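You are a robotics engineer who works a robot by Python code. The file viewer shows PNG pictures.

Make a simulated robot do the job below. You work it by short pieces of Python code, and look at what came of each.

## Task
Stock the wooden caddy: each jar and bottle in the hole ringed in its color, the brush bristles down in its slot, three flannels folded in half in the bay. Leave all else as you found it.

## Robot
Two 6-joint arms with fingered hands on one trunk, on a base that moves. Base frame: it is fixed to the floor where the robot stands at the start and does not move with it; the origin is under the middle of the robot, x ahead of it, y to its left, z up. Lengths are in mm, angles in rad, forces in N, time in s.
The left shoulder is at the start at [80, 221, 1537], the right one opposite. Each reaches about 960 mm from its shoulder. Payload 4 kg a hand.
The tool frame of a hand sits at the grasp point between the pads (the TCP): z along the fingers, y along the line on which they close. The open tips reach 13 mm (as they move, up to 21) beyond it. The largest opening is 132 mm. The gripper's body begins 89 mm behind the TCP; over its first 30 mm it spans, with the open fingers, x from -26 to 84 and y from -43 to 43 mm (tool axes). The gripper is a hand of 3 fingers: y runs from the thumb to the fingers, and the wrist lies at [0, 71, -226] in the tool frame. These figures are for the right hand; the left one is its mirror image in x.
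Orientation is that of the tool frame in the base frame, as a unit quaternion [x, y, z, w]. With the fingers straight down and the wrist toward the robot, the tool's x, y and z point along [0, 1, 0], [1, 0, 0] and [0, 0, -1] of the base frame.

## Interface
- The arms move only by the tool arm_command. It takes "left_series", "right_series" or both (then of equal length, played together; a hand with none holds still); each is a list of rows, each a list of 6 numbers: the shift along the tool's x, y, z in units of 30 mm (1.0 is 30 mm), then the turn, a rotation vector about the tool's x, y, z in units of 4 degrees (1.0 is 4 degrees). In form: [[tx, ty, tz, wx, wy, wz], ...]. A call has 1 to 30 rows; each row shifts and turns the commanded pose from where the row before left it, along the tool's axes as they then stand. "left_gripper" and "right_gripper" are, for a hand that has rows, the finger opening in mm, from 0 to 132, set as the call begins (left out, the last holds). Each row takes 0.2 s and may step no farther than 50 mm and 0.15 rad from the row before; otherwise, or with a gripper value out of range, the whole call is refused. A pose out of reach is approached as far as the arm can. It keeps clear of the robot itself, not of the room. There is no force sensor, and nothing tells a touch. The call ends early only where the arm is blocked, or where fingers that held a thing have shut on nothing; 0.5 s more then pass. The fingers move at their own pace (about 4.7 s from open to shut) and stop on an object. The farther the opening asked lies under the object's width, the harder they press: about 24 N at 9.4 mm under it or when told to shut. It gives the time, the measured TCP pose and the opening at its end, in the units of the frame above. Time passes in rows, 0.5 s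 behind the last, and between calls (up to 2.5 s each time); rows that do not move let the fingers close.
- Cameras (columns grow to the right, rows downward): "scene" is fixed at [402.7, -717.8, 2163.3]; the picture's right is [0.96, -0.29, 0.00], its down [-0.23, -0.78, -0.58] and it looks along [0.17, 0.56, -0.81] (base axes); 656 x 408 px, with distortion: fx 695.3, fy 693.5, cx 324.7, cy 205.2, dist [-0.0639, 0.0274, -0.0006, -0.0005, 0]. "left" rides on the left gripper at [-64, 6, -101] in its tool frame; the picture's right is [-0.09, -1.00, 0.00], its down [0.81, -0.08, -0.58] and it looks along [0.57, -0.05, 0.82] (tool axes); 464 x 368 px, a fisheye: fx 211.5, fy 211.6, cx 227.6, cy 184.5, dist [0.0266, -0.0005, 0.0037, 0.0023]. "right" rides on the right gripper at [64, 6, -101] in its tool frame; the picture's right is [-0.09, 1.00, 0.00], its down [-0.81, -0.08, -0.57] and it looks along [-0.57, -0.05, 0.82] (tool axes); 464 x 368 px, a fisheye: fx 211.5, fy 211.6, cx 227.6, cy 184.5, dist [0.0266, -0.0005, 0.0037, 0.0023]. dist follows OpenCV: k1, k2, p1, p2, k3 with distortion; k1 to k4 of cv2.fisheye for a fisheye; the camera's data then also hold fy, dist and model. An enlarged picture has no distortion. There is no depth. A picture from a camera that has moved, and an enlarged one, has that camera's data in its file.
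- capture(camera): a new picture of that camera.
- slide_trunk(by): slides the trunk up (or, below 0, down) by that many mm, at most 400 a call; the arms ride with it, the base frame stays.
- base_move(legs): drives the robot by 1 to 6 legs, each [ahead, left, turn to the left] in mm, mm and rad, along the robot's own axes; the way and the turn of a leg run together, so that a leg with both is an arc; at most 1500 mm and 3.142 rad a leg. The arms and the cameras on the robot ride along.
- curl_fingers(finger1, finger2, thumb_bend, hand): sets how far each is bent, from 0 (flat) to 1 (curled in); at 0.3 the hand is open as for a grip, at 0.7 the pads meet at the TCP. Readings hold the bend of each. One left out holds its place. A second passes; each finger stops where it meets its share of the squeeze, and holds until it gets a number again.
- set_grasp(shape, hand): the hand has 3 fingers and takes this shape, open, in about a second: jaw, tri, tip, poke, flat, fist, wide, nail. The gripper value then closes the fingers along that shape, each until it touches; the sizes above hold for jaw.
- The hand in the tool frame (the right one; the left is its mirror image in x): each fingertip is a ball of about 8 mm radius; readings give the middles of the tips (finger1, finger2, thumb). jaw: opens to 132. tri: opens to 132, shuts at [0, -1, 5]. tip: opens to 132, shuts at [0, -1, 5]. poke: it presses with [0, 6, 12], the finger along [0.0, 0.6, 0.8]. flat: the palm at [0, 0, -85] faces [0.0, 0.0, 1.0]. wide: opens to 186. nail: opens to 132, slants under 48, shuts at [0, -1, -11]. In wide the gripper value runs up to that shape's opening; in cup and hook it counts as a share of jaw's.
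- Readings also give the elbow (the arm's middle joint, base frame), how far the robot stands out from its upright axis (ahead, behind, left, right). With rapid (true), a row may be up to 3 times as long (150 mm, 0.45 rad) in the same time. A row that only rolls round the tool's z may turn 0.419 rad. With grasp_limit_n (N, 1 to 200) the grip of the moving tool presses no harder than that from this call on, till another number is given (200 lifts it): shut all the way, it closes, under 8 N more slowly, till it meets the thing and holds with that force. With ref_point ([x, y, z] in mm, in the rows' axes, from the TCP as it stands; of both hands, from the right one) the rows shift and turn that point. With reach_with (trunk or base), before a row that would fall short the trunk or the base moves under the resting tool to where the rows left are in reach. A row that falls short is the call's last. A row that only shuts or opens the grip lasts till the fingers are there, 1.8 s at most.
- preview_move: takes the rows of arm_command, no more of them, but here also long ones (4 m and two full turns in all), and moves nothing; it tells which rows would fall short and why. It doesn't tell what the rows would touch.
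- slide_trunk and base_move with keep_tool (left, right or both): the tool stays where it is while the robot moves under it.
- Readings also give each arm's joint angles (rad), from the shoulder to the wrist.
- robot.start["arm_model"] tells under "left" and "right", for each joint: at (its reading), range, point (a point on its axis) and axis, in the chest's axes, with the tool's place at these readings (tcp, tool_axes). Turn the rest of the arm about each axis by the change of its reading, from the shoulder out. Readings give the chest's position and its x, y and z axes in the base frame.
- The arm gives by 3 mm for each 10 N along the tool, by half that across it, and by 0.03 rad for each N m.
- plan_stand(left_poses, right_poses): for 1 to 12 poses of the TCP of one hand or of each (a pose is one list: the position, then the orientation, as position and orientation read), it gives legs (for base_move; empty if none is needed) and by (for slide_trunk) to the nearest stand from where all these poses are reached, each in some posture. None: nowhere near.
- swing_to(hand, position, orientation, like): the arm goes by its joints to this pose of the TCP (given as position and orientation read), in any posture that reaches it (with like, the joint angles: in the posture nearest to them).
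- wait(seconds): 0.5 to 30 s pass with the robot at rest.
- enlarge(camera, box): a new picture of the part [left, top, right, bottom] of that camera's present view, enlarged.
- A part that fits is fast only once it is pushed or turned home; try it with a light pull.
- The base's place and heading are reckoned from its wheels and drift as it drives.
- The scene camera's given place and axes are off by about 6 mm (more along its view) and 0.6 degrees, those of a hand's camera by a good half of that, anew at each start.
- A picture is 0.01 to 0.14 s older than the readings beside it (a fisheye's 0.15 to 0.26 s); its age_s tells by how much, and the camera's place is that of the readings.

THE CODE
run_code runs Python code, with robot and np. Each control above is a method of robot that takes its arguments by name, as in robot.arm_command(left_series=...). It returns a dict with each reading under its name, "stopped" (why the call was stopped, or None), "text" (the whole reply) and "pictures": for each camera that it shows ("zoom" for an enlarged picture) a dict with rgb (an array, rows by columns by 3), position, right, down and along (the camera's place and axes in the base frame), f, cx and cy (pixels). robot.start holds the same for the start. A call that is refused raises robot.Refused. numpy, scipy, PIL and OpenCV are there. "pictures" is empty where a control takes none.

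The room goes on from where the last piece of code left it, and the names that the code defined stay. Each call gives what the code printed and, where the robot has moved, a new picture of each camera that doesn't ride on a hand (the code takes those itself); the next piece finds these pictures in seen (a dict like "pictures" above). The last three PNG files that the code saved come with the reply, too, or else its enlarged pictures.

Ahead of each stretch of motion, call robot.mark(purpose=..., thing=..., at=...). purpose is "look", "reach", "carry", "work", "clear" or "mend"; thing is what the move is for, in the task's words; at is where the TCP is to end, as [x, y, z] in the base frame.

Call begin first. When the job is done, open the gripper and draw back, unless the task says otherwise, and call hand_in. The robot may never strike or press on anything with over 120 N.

Request:
begin()

```text
The code runs in /workdir/runs/start0.
t: 0.0
left_position: [534.4, 420.6, 895.6]
left_orientation: [0.707, 0.707, -0.001, 0.0]
left_grip_width: 131.9
left_shape: jaw
left_bend: [0.3, 0.3, 0.3]
left_fingertips: [[-12.4, 74.3, 4.7], [11.6, 73.8, 5.4], [0.4, -74.2, 4.5]]
left_joint angles: [0.365, 0.576, 0.0, 0.75, -0.251, -1.977, -0.386]
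left_elbow: [300.0, 305.0, 1243.0]
right_position: [556.6, -106.6, 895.9]
right_orientation: [0.707, 0.707, -0.001, 0.0]
right_grip_width: 131.9
right_shape: jaw
right_bend: [0.3, 0.3, 0.3]
right_fingertips: [[11.7, 74.5, 4.5], [-12.3, 73.8, 4.8], [0.3, -75.0, 3.8]]
right_joint angles: [-0.206, 0.562, 0.0, 0.771, 0.145, -2.016, 0.222]
right_elbow: [307.0, -173.0, 1240.0]
trunk travel left (down, up): [-790.0, 50.0]
robot x, y, heading: [-2.1, -3.1, -0.005]
stands out: [690.0, 290.0, 470.0, 300.0]
chest position: [4.9, 1.3, 1537.2]
chest axes: [[1.0, 0.0, -0.0032], [0.0, 1.0, -0.0009], [0.0032, 0.0009, 1.0]]
at 0 s; pictures: scene
```

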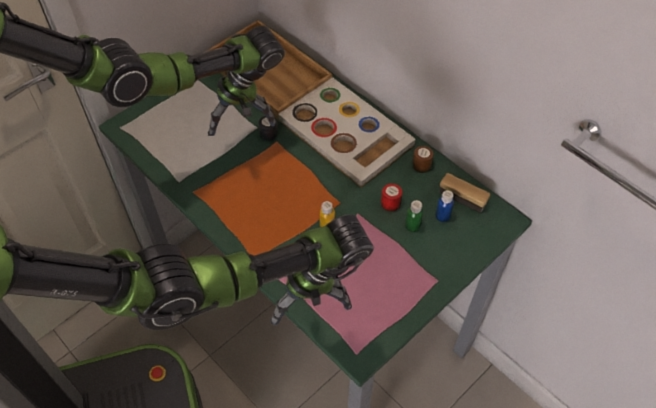

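```python
import numpy as np, cv2, json
from PIL import Image
print(robot.start.keys())
for k,v in robot.start.items():
    if k not in ('pictures','text'): print(k, v)
P={}
for c in ['scene','left','right']:
    r=robot.capture(camera=c)
    p=r['pictures'][c]
    P[c]=p
    print(c,{k:v for k,v in p.items() if k!='rgb'})
    Image.fromarray(p['rgb']).resize((p['rgb'].shape[1]*2,p['rgb'].shape[0]*2),Image.LANCZOS).save(f'{c}0.png')
```

```text
dict_keys(['stopped', 'text', 't', 'left_position', 'left_orientation', 'left_grip_width', 'left_shape', 'left_bend', 'left_fingertips', 'left_joint angles', 'left_elbow', 'right_position', 'right_orientation', 'right_grip_width', 'right_shape', 'right_bend', 'right_fingertips', 'right_joint angles', 'right_elbow', 'trunk travel left (down, up)', 'robot x, y, heading', 'stands out', 'chest position', 'chest axes', 'pictures', 'arm_model'])
stopped None
t 0.0
left_position [534.4, 420.6, 895.6]
left_orientation [0.707, 0.707, -0.001, 0.0]
left_grip_width 131.9
left_shape jaw
left_bend [0.3, 0.3, 0.3]
left_fingertips [[-12.4, 74.3, 4.7], [11.6, 73.8, 5.4], [0.4, -74.2, 4.5]]
left_joint angles [0.365, 0.576, 0.0, 0.75, -0.251, -1.977, -0.386]
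left_elbow [300.0, 305.0, 1243.0]
right_position [556.6, -106.6, 895.9]
right_orientation [0.707, 0.707, -0.001, 0.0]
right_grip_width 131.9
right_shape jaw
right_bend [0.3, 0.3, 0.3]
right_fingertips [[11.7, 74.5, 4.5], [-12.3, 73.8, 4.8], [0.3, -75.0, 3.8]]
right_joint angles [-0.206, 0.562, 0.0, 0.771, 0.145, -2.016, 0.222]
right_elbow [307.0, -173.0, 1240.0]
trunk travel left (down, up) [-790.0, 50.0]
robot x, y, heading [-2.1, -3.1, -0.005]
stands out [690.0, 290.0, 470.0, 300.0]
chest position [4.9, 1.3, 1537.2]
chest axes [[1.0, 0.0, -0.0032], [0.0, 1.0, -0.0009], [0.0032, 0.0009, 1.0]]
arm_model {'left': {'at': [0.36477, 0.57561, 0.0, 0.75014, -0.25045, -1.97693, -0.38572], 'range': [[-1.8675, 1.8675], [-1.15192, 2.16421], [0.0, 0.0], [0.03491, 2.56563], [-2.86234, 2.86234], [-2.00713, 2.00713], [-3.00197, 3.00197]], 'point': [[74.7, 219.4, 104.2], [75.1, 219.5, 0.6], [132.6, 241.4, -93.6], [296.4, 303.9, -292.6], [387.2, 338.6, -355.6], [598.2, 419.1, -411.3], [553.5, 419.1, -465.2]], 'axis': [[-0.0032, -0.0009, 1.0], [0.3567, -0.9342, 0.0003], [0.0, 0.0, 0.0], [0.3567, -0.9342, 0.0003], [-0.9071, -0.3462, 0.2395], [0.2901, -0.9263, -0.2404], [0.6386, 0.0003, 0.7695]], 'slides': [False, False, False, False, False, False, False], 'tcp': [528.7, 419.1, -637.3], 'tool_axes': [[-0.0006, 1.0, 0.0001], [1.0, 0.0006, 0.0055], [0.0055, 0.0001, -1.0]]}, 'right': {'at': [-0.20577, 0.56269, 0.0, 0.77178, 0.14521, -2.01638, 0.22201], 'range': [[-1.8675, 1.8675], [-1.15192, 2.16421], [0.0, 0.0], [0.03491, 2.56563], [-2.86234, 2.86234], [-2.00713, 2.00713], [-3.00197, 3.00197]], 'point': [[74.8, -222.2, 103.8], [75.1, -222.1, 0.2], [134.1, -209.8, -94.8], [303.3, -174.5, -296.0], [398.9, -154.5, -358.2], [620.5, -108.2, -411.9], [575.7, -108.2, -465.7]], 'axis': [[0.0032, 0.0009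, -1.0], [0.2043, -0.9789, -0.0002], [0.0, 0.0, 0.0], [0.2043, -0.9789, -0.0002], [0.9524, 0.1988, -0.2309], [0.1695, -0.9754, -0.141], [-0.6389, 0.0002, -0.7693]], 'slides': [False, False, False, False, False, False, False], 'tcp': [550.9, -108.2, -637.8], 'tool_axes': [[0.0, 1.0, 0.0002], [1.0, 0.0, 0.005], [0.005, 0.0002, -1.0]]}}
scene {'position': array([ 402.7, -717.8, 2163.3]), 'right': array([ 0.9583, -0.2858,  0.    ]), 'down': array([-0.2326, -0.7799, -0.5812]), 'along': array([ 0.1661,  0.5569, -0.8138]), 'f': 695.3, 'cx': 324.7, 'cy': 205.2, 'fy': 693.5, 'dist': array([-0.0639,  0.0274, -0.0006, -0.0005,  0.    ]), 'model': 'radial', 'age_s': 0.035}
left {'position': array([540.9, 356.3, 996.2]), 'right': array([-9.956e-01, -9.310e-02,  6.000e-04]), 'down': array([-0.0759,  0.8153,  0.5741]), 'along': array([-0.0539,  0.5715, -0.8188]), 'f': 211.5, 'cx': 227.6, 'cy': 184.5, 'fy': 211.6, 'dist': array([ 0.0266, -0.0005,  0.0037,  0.0023]), 'model': 'fisheye', 'age_s': 0.228}
right {'position': array([563. , -41.6, 996.2]), 'right': array([ 0.9957, -0.0927, -0.001 ]), 'down': array([-0.0751, -0.8138,  0.5763]), 'along': array([-0.0542, -0.5737, -0.8173]), 'f': 211.5, 'cx': 227.6, 'cy': 184.5, 'fy': 211.6, 'dist': array([ 0.0266, -0.0005,  0.0037,  0.0023]), 'model': 'fisheye', 'age_s': 0.214}
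at 0 s; pictures: scene0.png, left0.png, right0.png
```

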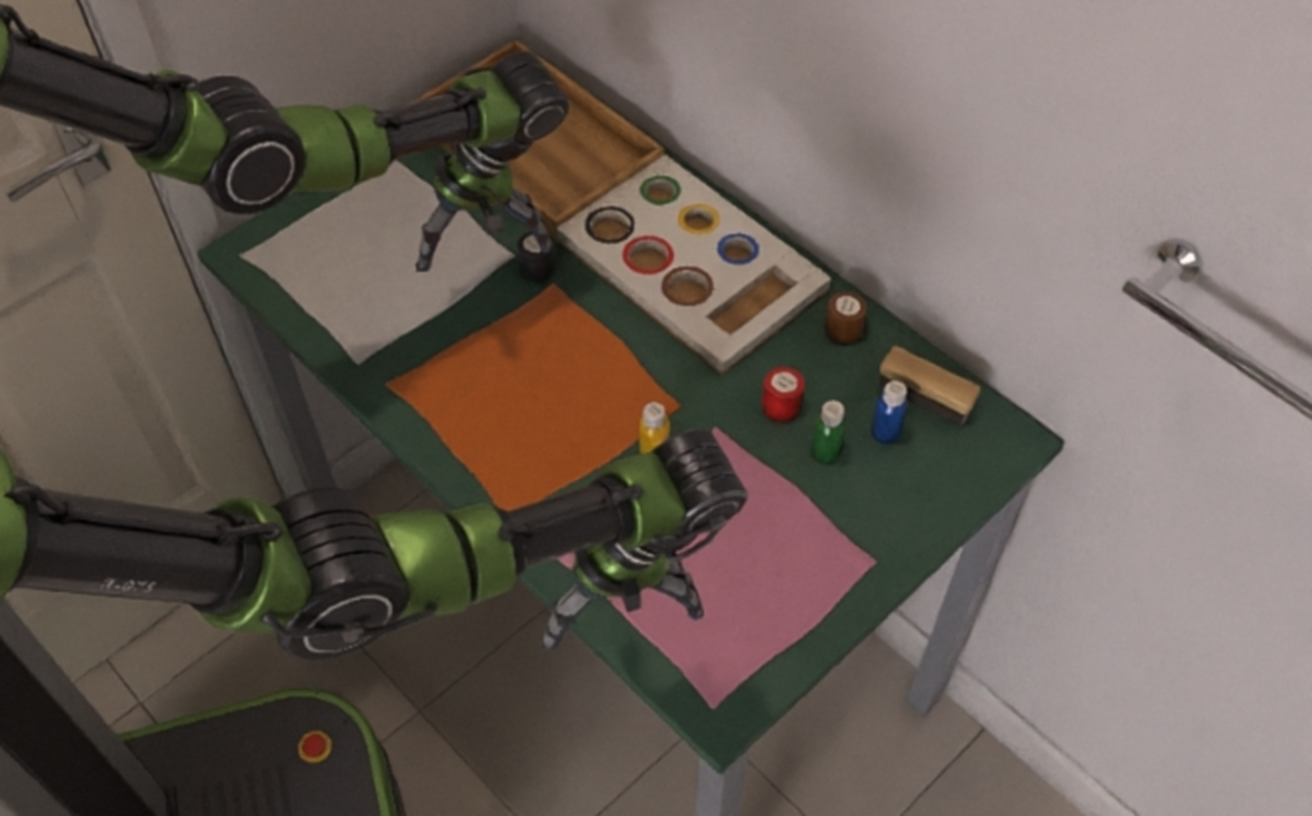

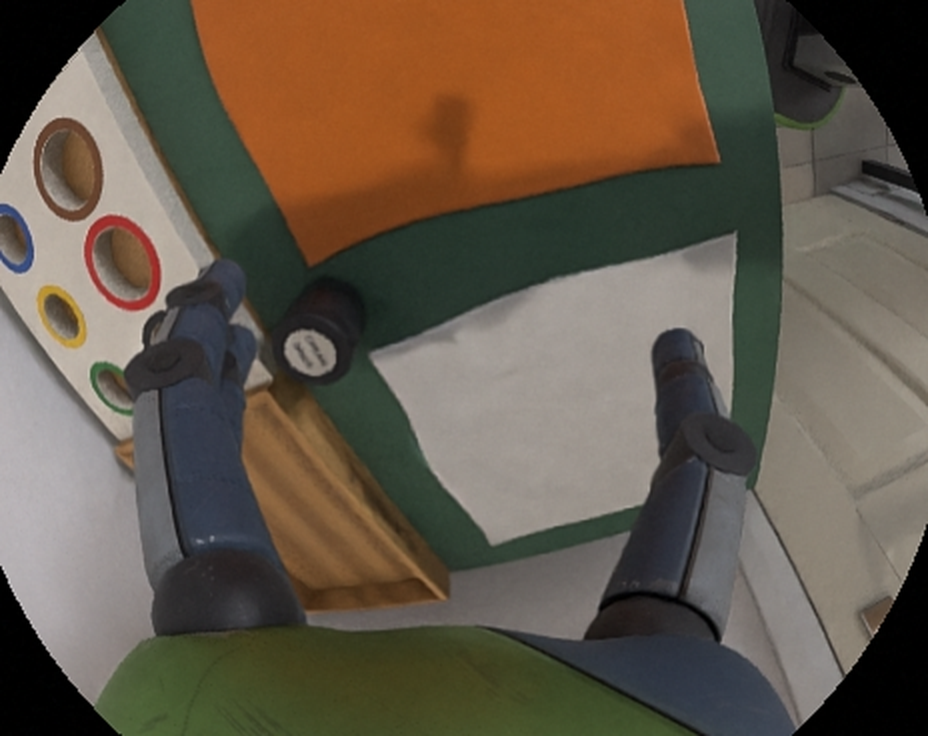

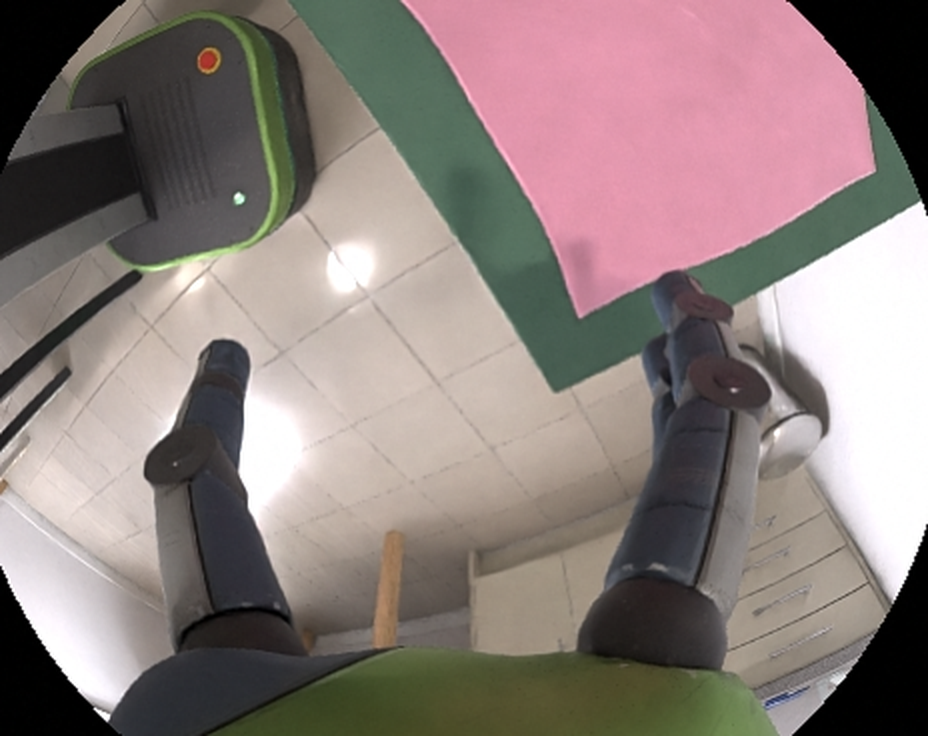

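```python
Z={}
def zoom(cam,box,name):
    r=robot.enlarge(camera=cam,box=box)
    p=r['pictures']['zoom']
    Z[name]=p
    Image.fromarray(p['rgb']).save(name+'.png')
    print(name,p['rgb'].shape,{k:(np.round(v,4).tolist() if isinstance(v,np.ndarray) else v) for k,v in p.items() if k!='rgb'})
    return p
zoom('scene',[270,65,430,195],'z_caddy')
zoom('scene',[370,135,500,240],'z_things')
zoom('scene',[200,10,350,150],'z_bay')
```

```text
z_caddy (412, 656, 3) {'position': [402.7, -717.8, 2163.3], 'right': [0.9583, -0.2858, 0.0], 'down': [-0.2326, -0.7799, -0.5812], 'along': [0.1661, 0.5569, -0.8138], 'f': 2186.0, 'cx': 247.8, 'cy': 443.6, 'age_s': 0.035}
z_things (412, 656, 3) {'position': [402.7, -717.8, 2163.3], 'right': [0.9583, -0.2858, 0.0], 'down': [-0.2326, -0.7799, -0.5812], 'along': [0.1661, 0.5569, -0.8138], 'f': 2705.5, 'cx': -102.9, 'cy': 274.9, 'age_s': 0.035}
z_bay (412, 656, 3) {'position': [402.7, -717.8, 2163.3], 'right': [0.9583, -0.2858, 0.0], 'down': [-0.2326, -0.7799, -0.5812], 'along': [0.1661, 0.5569, -0.8138], 'f': 2022.0, 'cx': 473.3, 'cy': 572.5, 'age_s': 0.035}
at 0 s; pictures: z_caddy.png, z_things.png, z_bay.png
```

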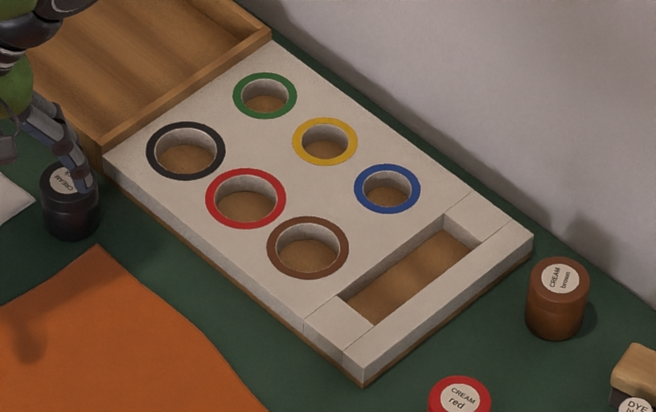

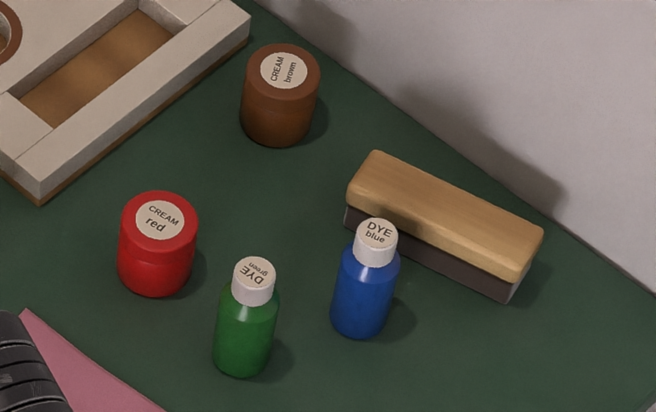

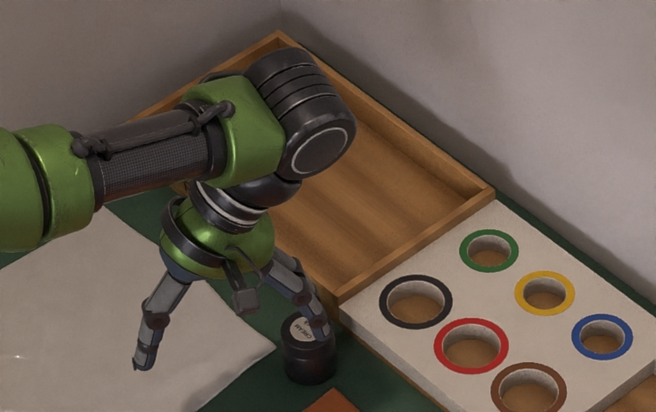

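```python
from scipy.spatial.transform import Rotation as Rot
from scipy.optimize import least_squares
np.set_printoptions(precision=1,suppress=True,linewidth=160)
def Rcam(p):
    return np.array([p['right'],p['down'],p['along']],float)
def ray(p,u,v):
    fy=p.get('fy',p['f'])
    K=np.array([[p['f'],0,p['cx']],[0,fy,p['cy']],[0,0,1.]])
    m=p.get('model')
    pt=np.array([[[u,v]]],float)
    if m=='fisheye':
        x=(u-p['cx'])/p['f']; y=(v-p['cy'])/fy
        rd=np.hypot(x,y); k=p['dist']; th=rd
        for i in range(20):
            f_=th*(1+k[0]*th**2+k[1]*th**4+k[2]*th**6+k[3]*th**8)-rd
            d_=1+3*k[0]*th**2+5*k[1]*th**4+7*k[2]*th**6+9*k[3]*th**8
            th-=f_/d_
        s=np.sin(th)/max(rd,1e-9)
        d=np.array([x*s,y*s,np.cos(th)])
    elif m=='radial':
        q=cv2.undistortPoints(pt,K,np.array(p['dist']))[0,0]
        d=np.array([q[0],q[1],1.])
    else:
        d=np.array([(u-p['cx'])/p['f'],(v-p['cy'])/fy,1.])
    d=Rcam(p).T@d
    return np.array(p['position'],float),d/np.linalg.norm(d)
def proj(p,X):
    X=np.atleast_2d(np.array(X,float))
    c=(X-np.array(p['position']))@Rcam(p).T
    fy=p.get('fy',p['f']); m=p.get('model')
    if m=='fisheye':
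        r=np.hypot(c[:,0],c[:,1]); th=np.arctan2(r,c[:,2]); k=p['dist']
        td=th*(1+k[0]*th**2+k[1]*th**4+k[2]*th**6+k[3]*th**8)
        x=c[:,0]/np.maximum(r,1e-9)*td; y=c[:,1]/np.maximum(r,1e-9)*td
    else:
        x=c[:,0]/c[:,2]; y=c[:,1]/c[:,2]
        if m=='radial':
            k1,k2,p1,p2,k3=p['dist']; r2=x*x+y*y
            s=1+k1*r2+k2*r2**2+k3*r2**3
            x,y=x*s+2*p1*x*y+p2*(r2+2*x*x), y*s+p1*(r2+2*y*y)+2*p2*x*y
    return np.stack([x*p['f']+p['cx'],y*fy+p['cy']],1)
def onz(p,u,v,z):
    o,d=ray(p,u,v); return o+d*(z-o[2])/d[2]
def tri(*obs):
    A=np.zeros((3,3));b=np.zeros(3);rs=[]
    for p,u,v in obs:
        o,d=ray(p,u,v);M=np.eye(3)-np.outer(d,d);A+=M;b+=M@o;rs.append((o,M))
    X=np.linalg.solve(A,b)
    return X,[round(float(np.linalg.norm(M@(X-o))),1) for o,M in rs]
S,L,R_=P['scene'],P['left'],P['right']
h=lambda a:(a+0.5)/2-0.5
def o2(p,u,v): return (p,h(u),h(v))
print('orange far-left',tri(o2(S,554,284),o2(L,309,266)))
print('orange near-left',tri(o2(S,387,384),o2(L,720,162)))
print('white near-right',tri(o2(S,358,363),o2(L,737,232)))
print('white far-right',tri(o2(S,515,256),o2(L,370,354)))
print('pink near-right',tri(o2(S,714,708),o2(R_,580,318)))
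print('pink far-right',tri(o2(S,876,562),o2(R_,875,171)))
print('table corner',tri(o2(S,720,770),o2(R_,555,391)))
print('red ring',tri(o2(S,648,254),o2(L,122,262)))
print('brown ring',tri(o2(S,688,286),o2(L,68,168)))
print('yellow ring',tri(o2(S,699,218),o2(L,62,316)))
print('black jar top',tri(o2(S,535,242),o2(L,309,354)))
zoom('left',[0,30,200,230],'l1')
zoom('left',[80,130,280,320],'l2')
zoom('scene',[280,180,380,260],'z_yel')
```

```text
orange far-left (array([614.5, 439.8, 799.4]), [6.3, 6.3])
orange near-left (array([387.7, 359.6, 775.8]), [5.6, 5.6])
white near-right (array([359.1, 399.5, 775.7]), [8.0, 8.0])
white far-right (array([570.3, 448.6, 860.7]), [4.8, 4.8])
pink near-right (array([ 632.9, -164.2,  777.9]), [6.6, 6.6])
pink far-right (array([868.1, -52.7, 766.5]), [11.9, 11.9])
table corner (array([ 620.5, -227.3,  767.4]), [5.1, 5.1])
red ring (array([744.5, 445.7, 798.7]), [11.9, 11.9])
brown ring (array([778.2, 382. , 796.1]), [11.1, 11.1])
yellow ring (array([832.4, 492.6, 791.2]), [12.7, 12.7])
black jar top (array([598.9, 459.5, 857.8]), [9.1, 9.1])
l1 (464, 464, 3) {'position': [540.9, 356.3, 996.2], 'right': [-0.9956, -0.0931, 0.0006], 'down': [-0.0759, 0.8153, 0.5741], 'along': [-0.0539, 0.5715, -0.8188], 'f': 186.2, 'cx': 399.1, 'cy': 399.1, 'age_s': 0.228}
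l2 (464, 464, 3) {'position': [540.9, 356.3, 996.2], 'right': [-0.9956, -0.0931, 0.0006], 'down': [-0.0759, 0.8153, 0.5741], 'along': [-0.0539, 0.5715, -0.8188], 'f': 367.0, 'cx': 357.3, 'cy': 125.0, 'age_s': 0.228}
z_yel (412, 656, 3) {'position': [402.7, -717.8, 2163.3], 'right': [0.9583, -0.2858, 0.0], 'down': [-0.2326, -0.7799, -0.5812], 'along': [0.1661, 0.5569, -0.8138], 'f': 3563.6, 'cx': 300.6, 'cy': 129.6, 'age_s': 0.035}
at 0 s; pictures: l1.png, l2.png, z_yel.png
```

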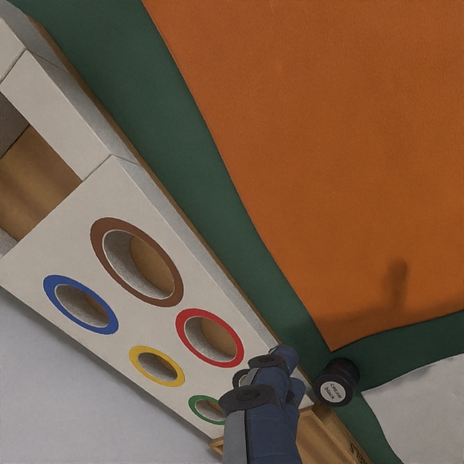

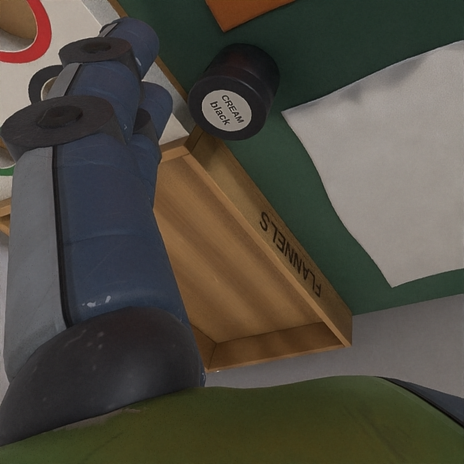

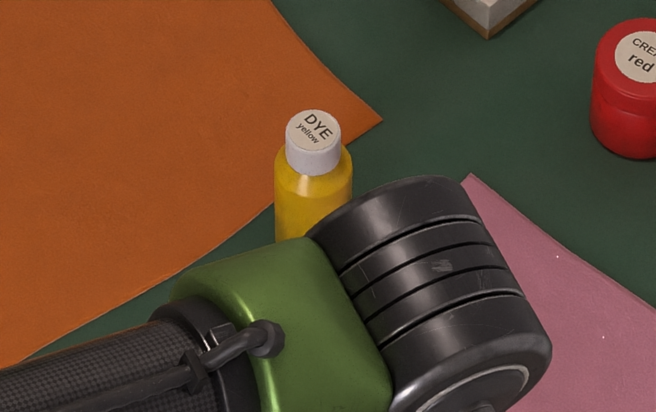

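```python
st=robot.start
def tips_world(r,hand):
    Rm=Rot.from_quat(r[hand+'_orientation']).as_matrix()
    return np.array(r[hand+'_position'])+np.array(r[hand+'_fingertips'])@Rm.T
def draw(p,pts,name,scale=2,col=(0,255,255),crop=None):
    im=cv2.resize(p['rgb'],None,fx=scale,fy=scale,interpolation=cv2.INTER_CUBIC).copy()
    for q in proj(p,pts):
        c=(int(round((q[0]+.5)*scale-.5)),int(round((q[1]+.5)*scale-.5)))
        cv2.drawMarker(im,c,col,cv2.MARKER_CROSS,9,1)
    Image.fromarray(im).save(name)
a=zoom('scene',[190,85,290,148],'z_lt')
b=zoom('scene',[262,270,362,333],'z_rt')
print(proj(a,tips_world(st,'left')),proj(b,tips_world(st,'right')))
draw(a,tips_world(st,'left'),'z_lt.png'); draw(b,tips_world(st,'right'),'z_rt.png')
print(proj(L,tips_world(st,'left')),proj(R_,tips_world(st,'right')))
draw(L,tips_world(st,'left'),'lt.png')
```

```text
z_lt (412, 656, 3) {'position': [402.7, -717.8, 2163.3], 'right': [0.9583, -0.2858, 0.0], 'down': [-0.2326, -0.7799, -0.5812], 'along': [0.1661, 0.5569, -0.8138], 'f': 4503.4, 'cx': 878.1, 'cy': 783.3, 'age_s': 0.035}
z_rt (412, 656, 3) {'position': [402.7, -717.8, 2163.3], 'right': [0.9583, -0.2858, 0.0], 'down': [-0.2326, -0.7799, -0.5812], 'along': [0.1661, 0.5569, -0.8138], 'f': 4509.3, 'cx': 410.5, 'cy': -421.9, 'age_s': 0.035}
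[[547.9 288.3]
 [531.3 244.5]
 [152.9 348.3]] [[540.2 214.4]
 [561.3 281.4]
 [ 88.4 369.2]]
[[106.6 145.5]
 [114.8 178.2]
 [340.1 182.4]] [[349.  147.5]
 [340.7 180.3]
 [113.6 182.7]]
at 0 s; pictures: z_lt.png, z_rt.png, lt.png
```

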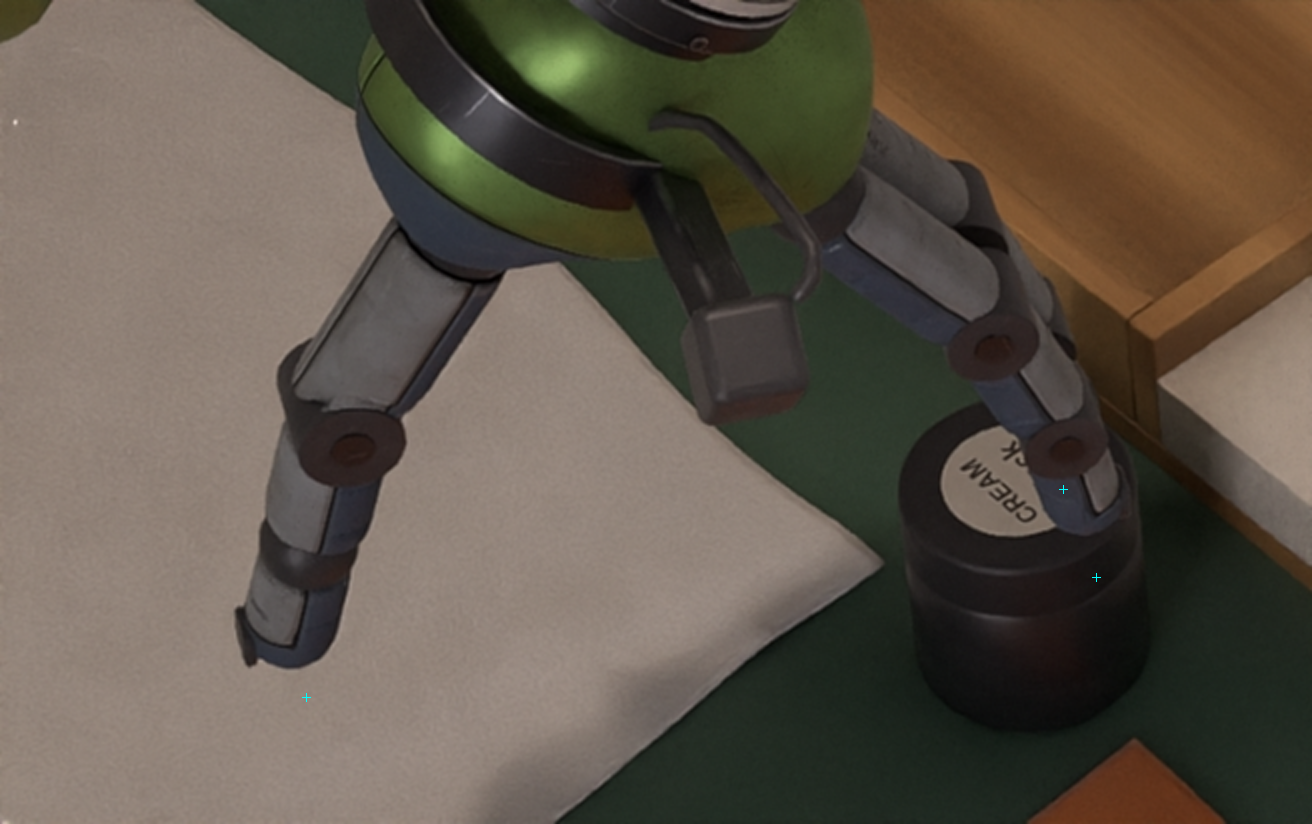

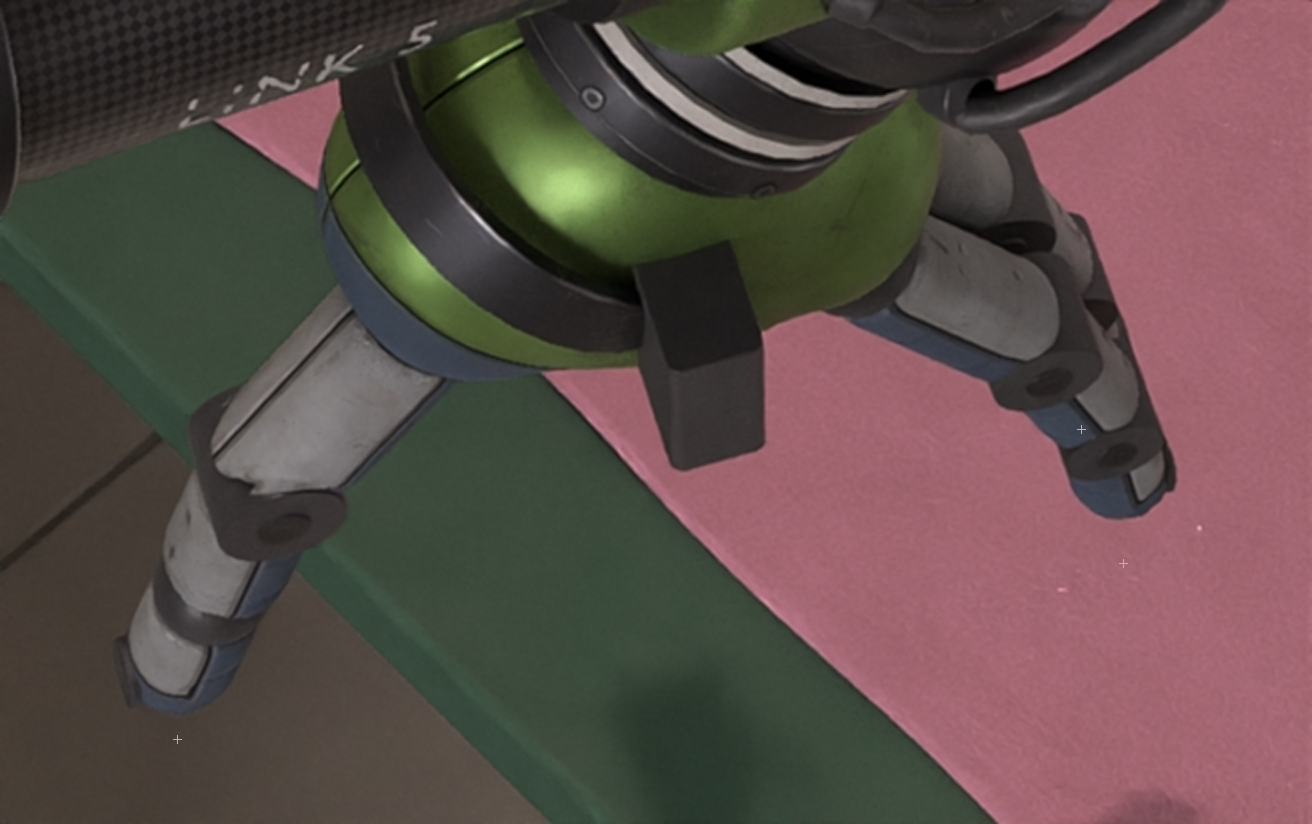

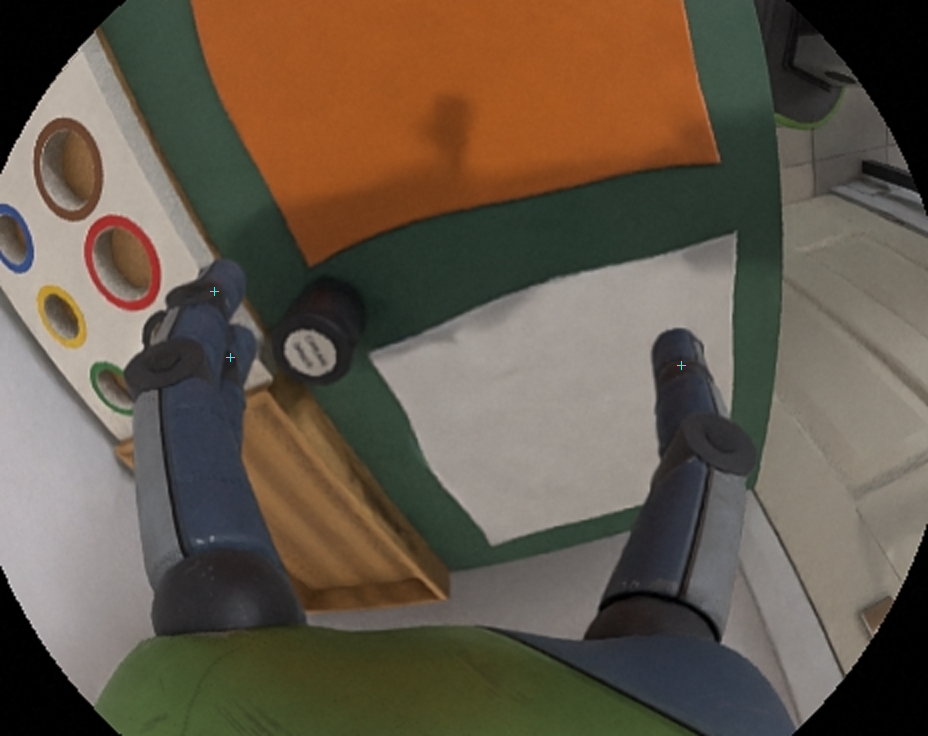

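```python
def up(name,s=2):
    p=Z[name]; Image.fromarray(cv2.resize(p['rgb'],None,fx=s,fy=s,interpolation=cv2.INTER_CUBIC)).save(name+'.png')
for n,c,bx in [('l3','left',[90,110,200,220]),('l4','left',[300,60,400,210]),('l5','left',[0,50,100,190])]:
    p=zoom(c,bx,n); draw(p,tips_world(st,'left'),n+'.png')
```

```text
l3 (464, 464, 3) {'position': [540.9, 356.3, 996.2], 'right': [-0.9956, -0.0931, 0.0006], 'down': [-0.0759, 0.8153, 0.5741], 'along': [-0.0539, 0.5715, -0.8188], 'f': 709.5, 'cx': 557.1, 'cy': 313.1, 'age_s': 0.228}
l4 (464, 464, 3) {'position': [540.9, 356.3, 996.2], 'right': [-0.9956, -0.0931, 0.0006], 'down': [-0.0759, 0.8153, 0.5741], 'along': [-0.0539, 0.5715, -0.8188], 'f': 455.8, 'cx': -122.6, 'cy': 394.0, 'age_s': 0.228}
l5 (464, 464, 3) {'position': [540.9, 356.3, 996.2], 'right': [-0.9956, -0.0931, 0.0006], 'down': [-0.0759, 0.8153, 0.5741], 'along': [-0.0539, 0.5715, -0.8188], 'f': 212.3, 'cx': 455.1, 'cy': 455.1, 'age_s': 0.228}
at 0 s; pictures: l3.png, l4.png, l5.png
```

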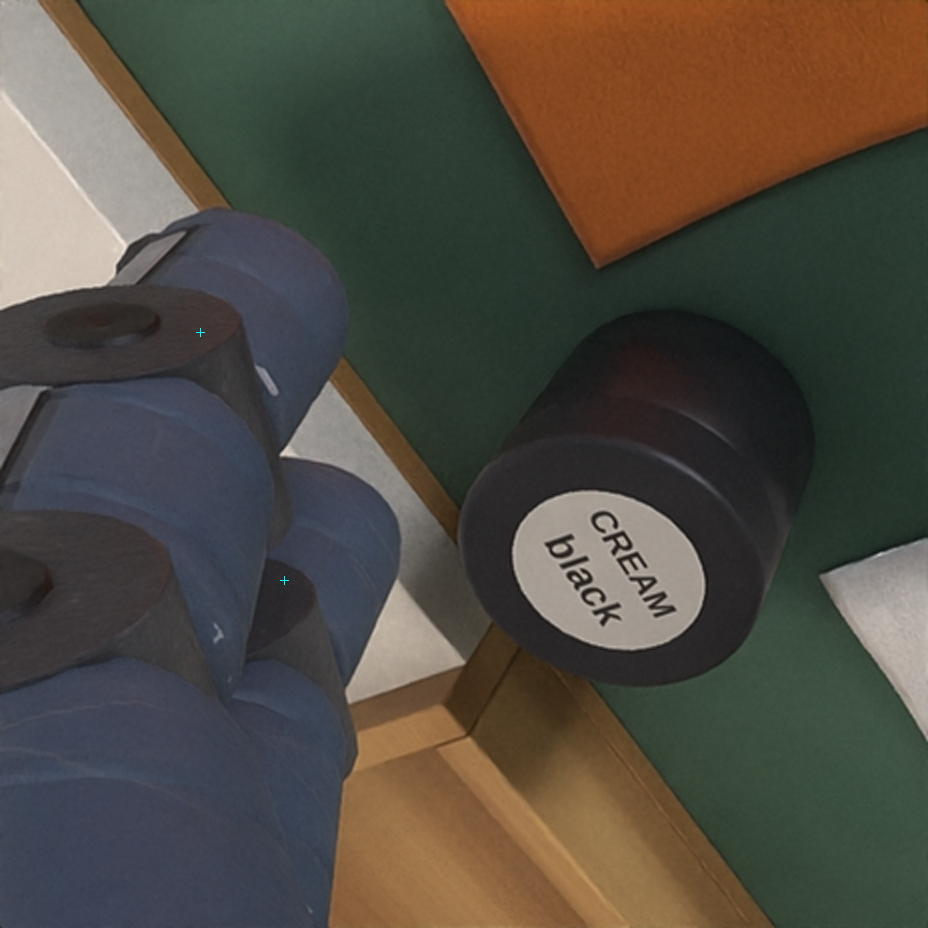

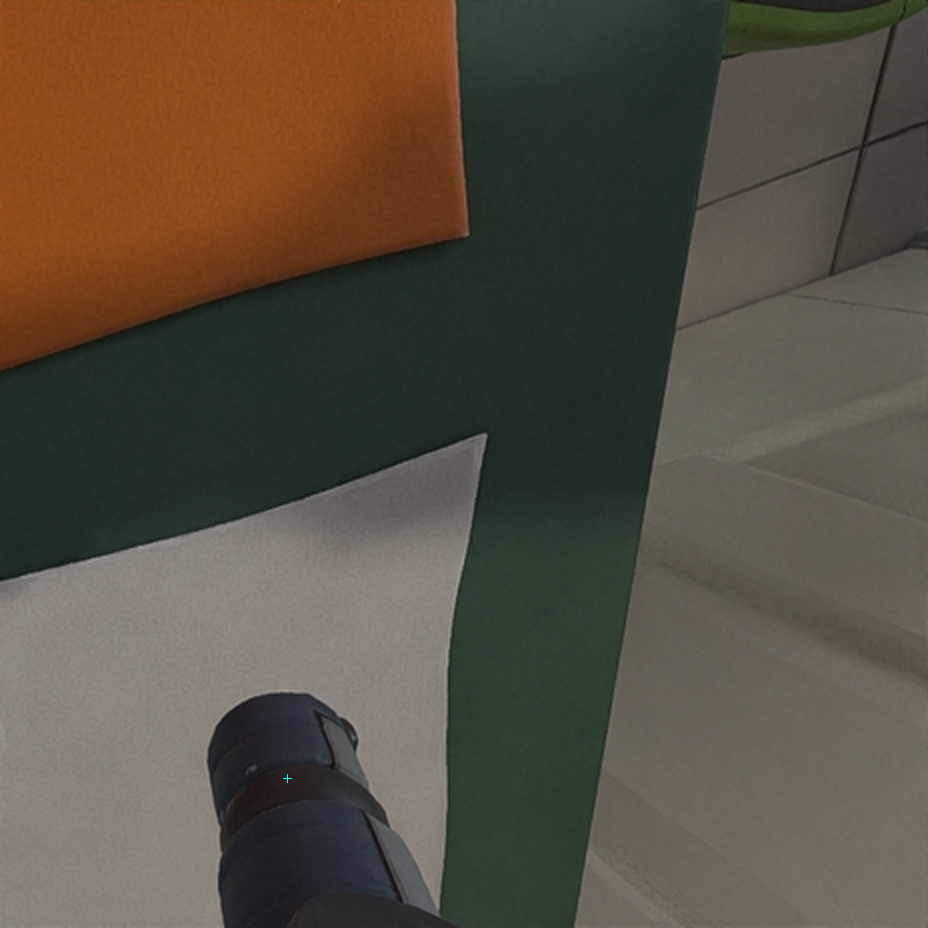

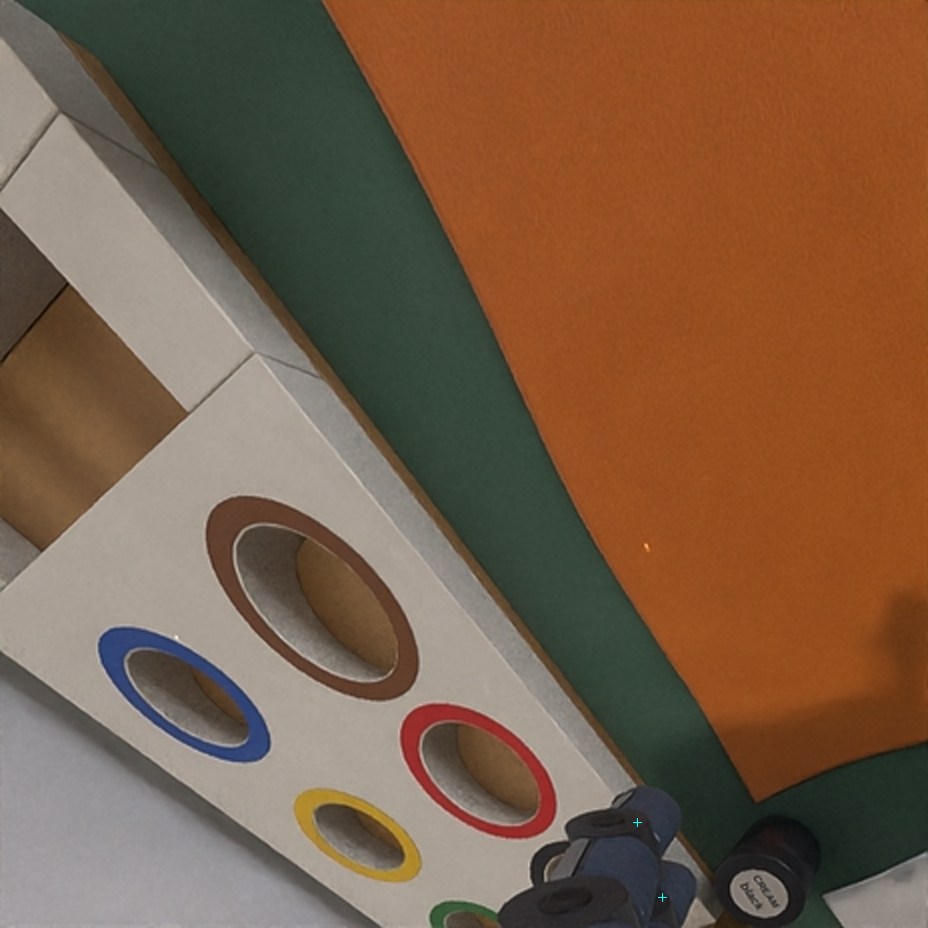

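```python
for n,c,bx in [('r3','right',[265,120,375,210]),('r4','right',[70,150,150,230]),('r5','right',[390,50,460,120])]:
    p=zoom(c,bx,n); draw(p,tips_world(st,'right'),n+'.png')
```

```text
r3 (464, 464, 3) {'position': [563.0, -41.6, 996.2], 'right': [0.9957, -0.0927, -0.001], 'down': [-0.0751, -0.8138, 0.5763], 'along': [-0.0542, -0.5737, -0.8173], 'f': 690.3, 'cx': -123.8, 'cy': 310.9, 'age_s': 0.214}
r4 (464, 464, 3) {'position': [563.0, -41.6, 996.2], 'right': [0.9957, -0.0927, -0.001], 'down': [-0.0751, -0.8138, 0.5763], 'along': [-0.0542, -0.5737, -0.8173], 'f': 866.4, 'cx': 795.6, 'cy': 203.5, 'age_s': 0.214}
r5 (464, 464, 3) {'position': [563.0, -41.6, 996.2], 'right': [0.9957, -0.0927, -0.001], 'down': [-0.0751, -0.8138, 0.5763], 'along': [-0.0542, -0.5737, -0.8173], 'f': 264.2, 'cx': -102.7, 'cy': 566.4, 'age_s': 0.214}
at 0 s; pictures: r3.png, r4.png, r5.png
```

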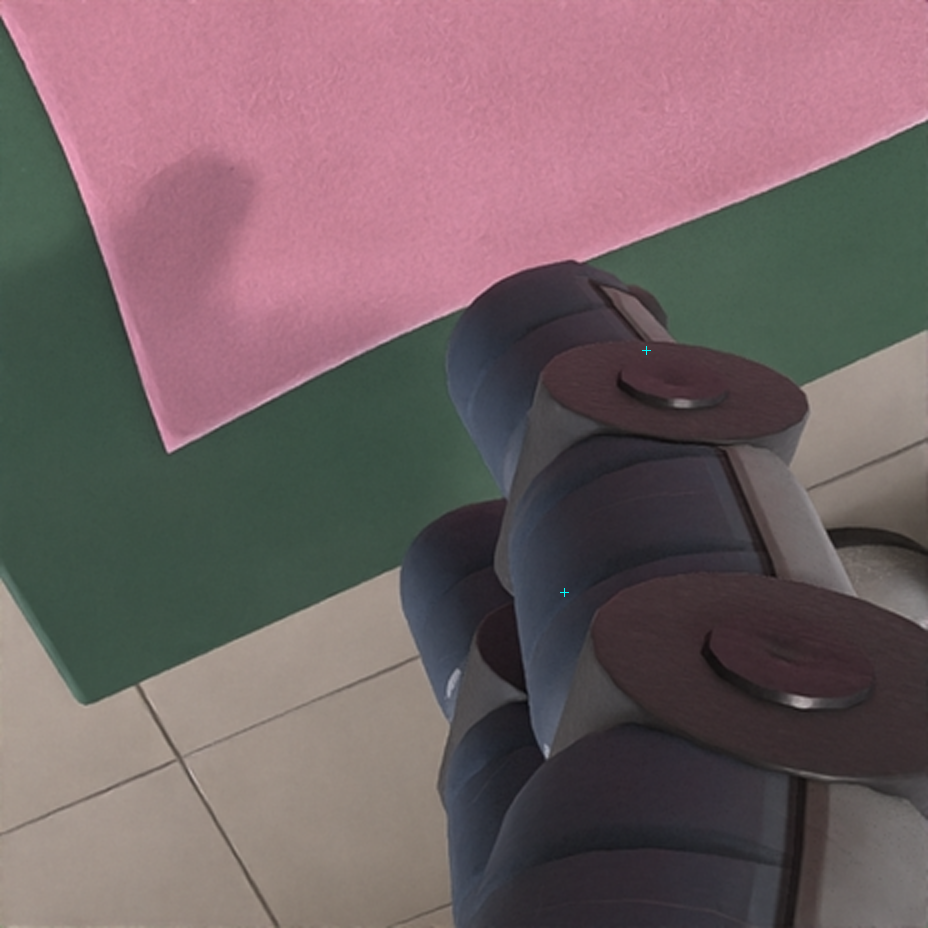

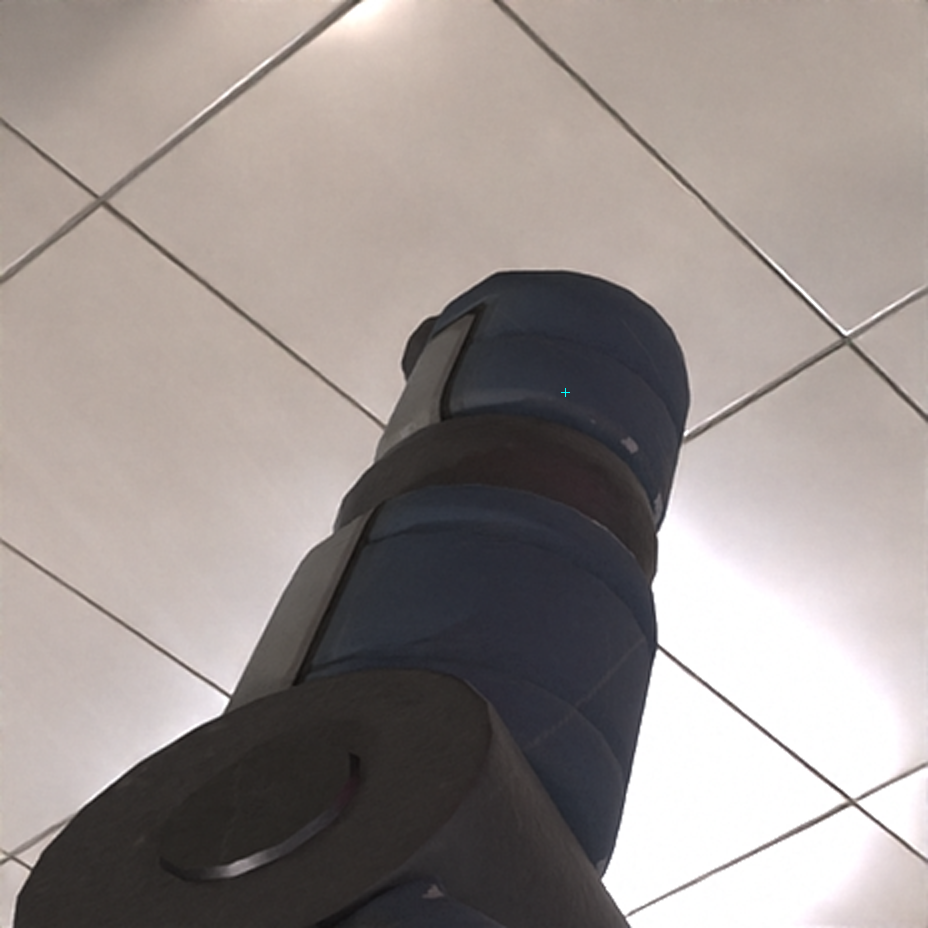

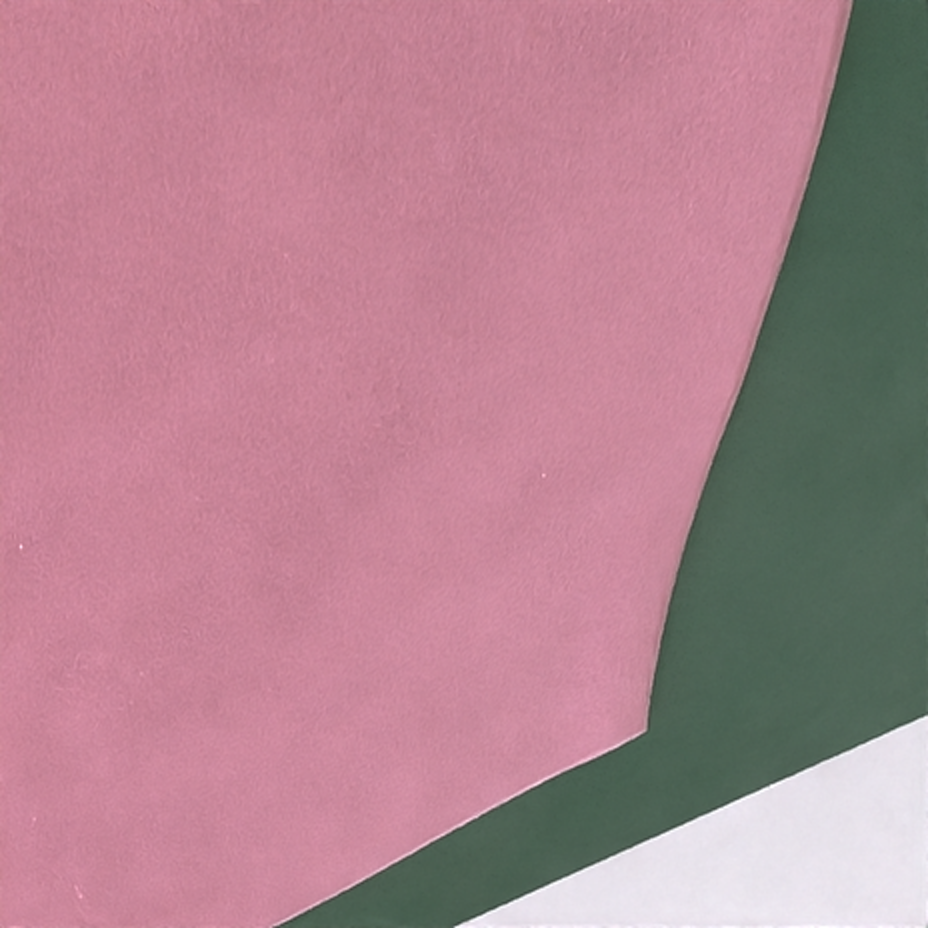

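```python
for n,c,bx in [('s_w','scene',[90,70,290,200]),('s_o','scene',[180,130,370,270]),('s_p','scene',[270,200,540,400])]:
    p=zoom(c,bx,n); up(n)
```

```text
s_w (412, 656, 3) {'position': [402.7, -717.8, 2163.3], 'right': [0.9583, -0.2858, 0.0], 'down': [-0.2326, -0.7799, -0.5812], 'along': [0.1661, 0.5569, -0.8138], 'f': 2177.7, 'cx': 752.9, 'cy': 427.9, 'age_s': 0.035}
s_o (412, 656, 3) {'position': [402.7, -717.8, 2163.3], 'right': [0.9583, -0.2858, 0.0], 'down': [-0.2326, -0.7799, -0.5812], 'along': [0.1661, 0.5569, -0.8138], 'f': 2032.7, 'cx': 473.8, 'cy': 220.9, 'age_s': 0.035}
s_p (412, 656, 3) {'position': [402.7, -717.8, 2163.3], 'right': [0.9583, -0.2858, 0.0], 'down': [-0.2326, -0.7799, -0.5812], 'along': [0.1661, 0.5569, -0.8138], 'f': 1410.9, 'cx': 162.8, 'cy': 10.5, 'age_s': 0.035}
at 0 s; pictures: s_w.png, s_o.png, s_p.png
```

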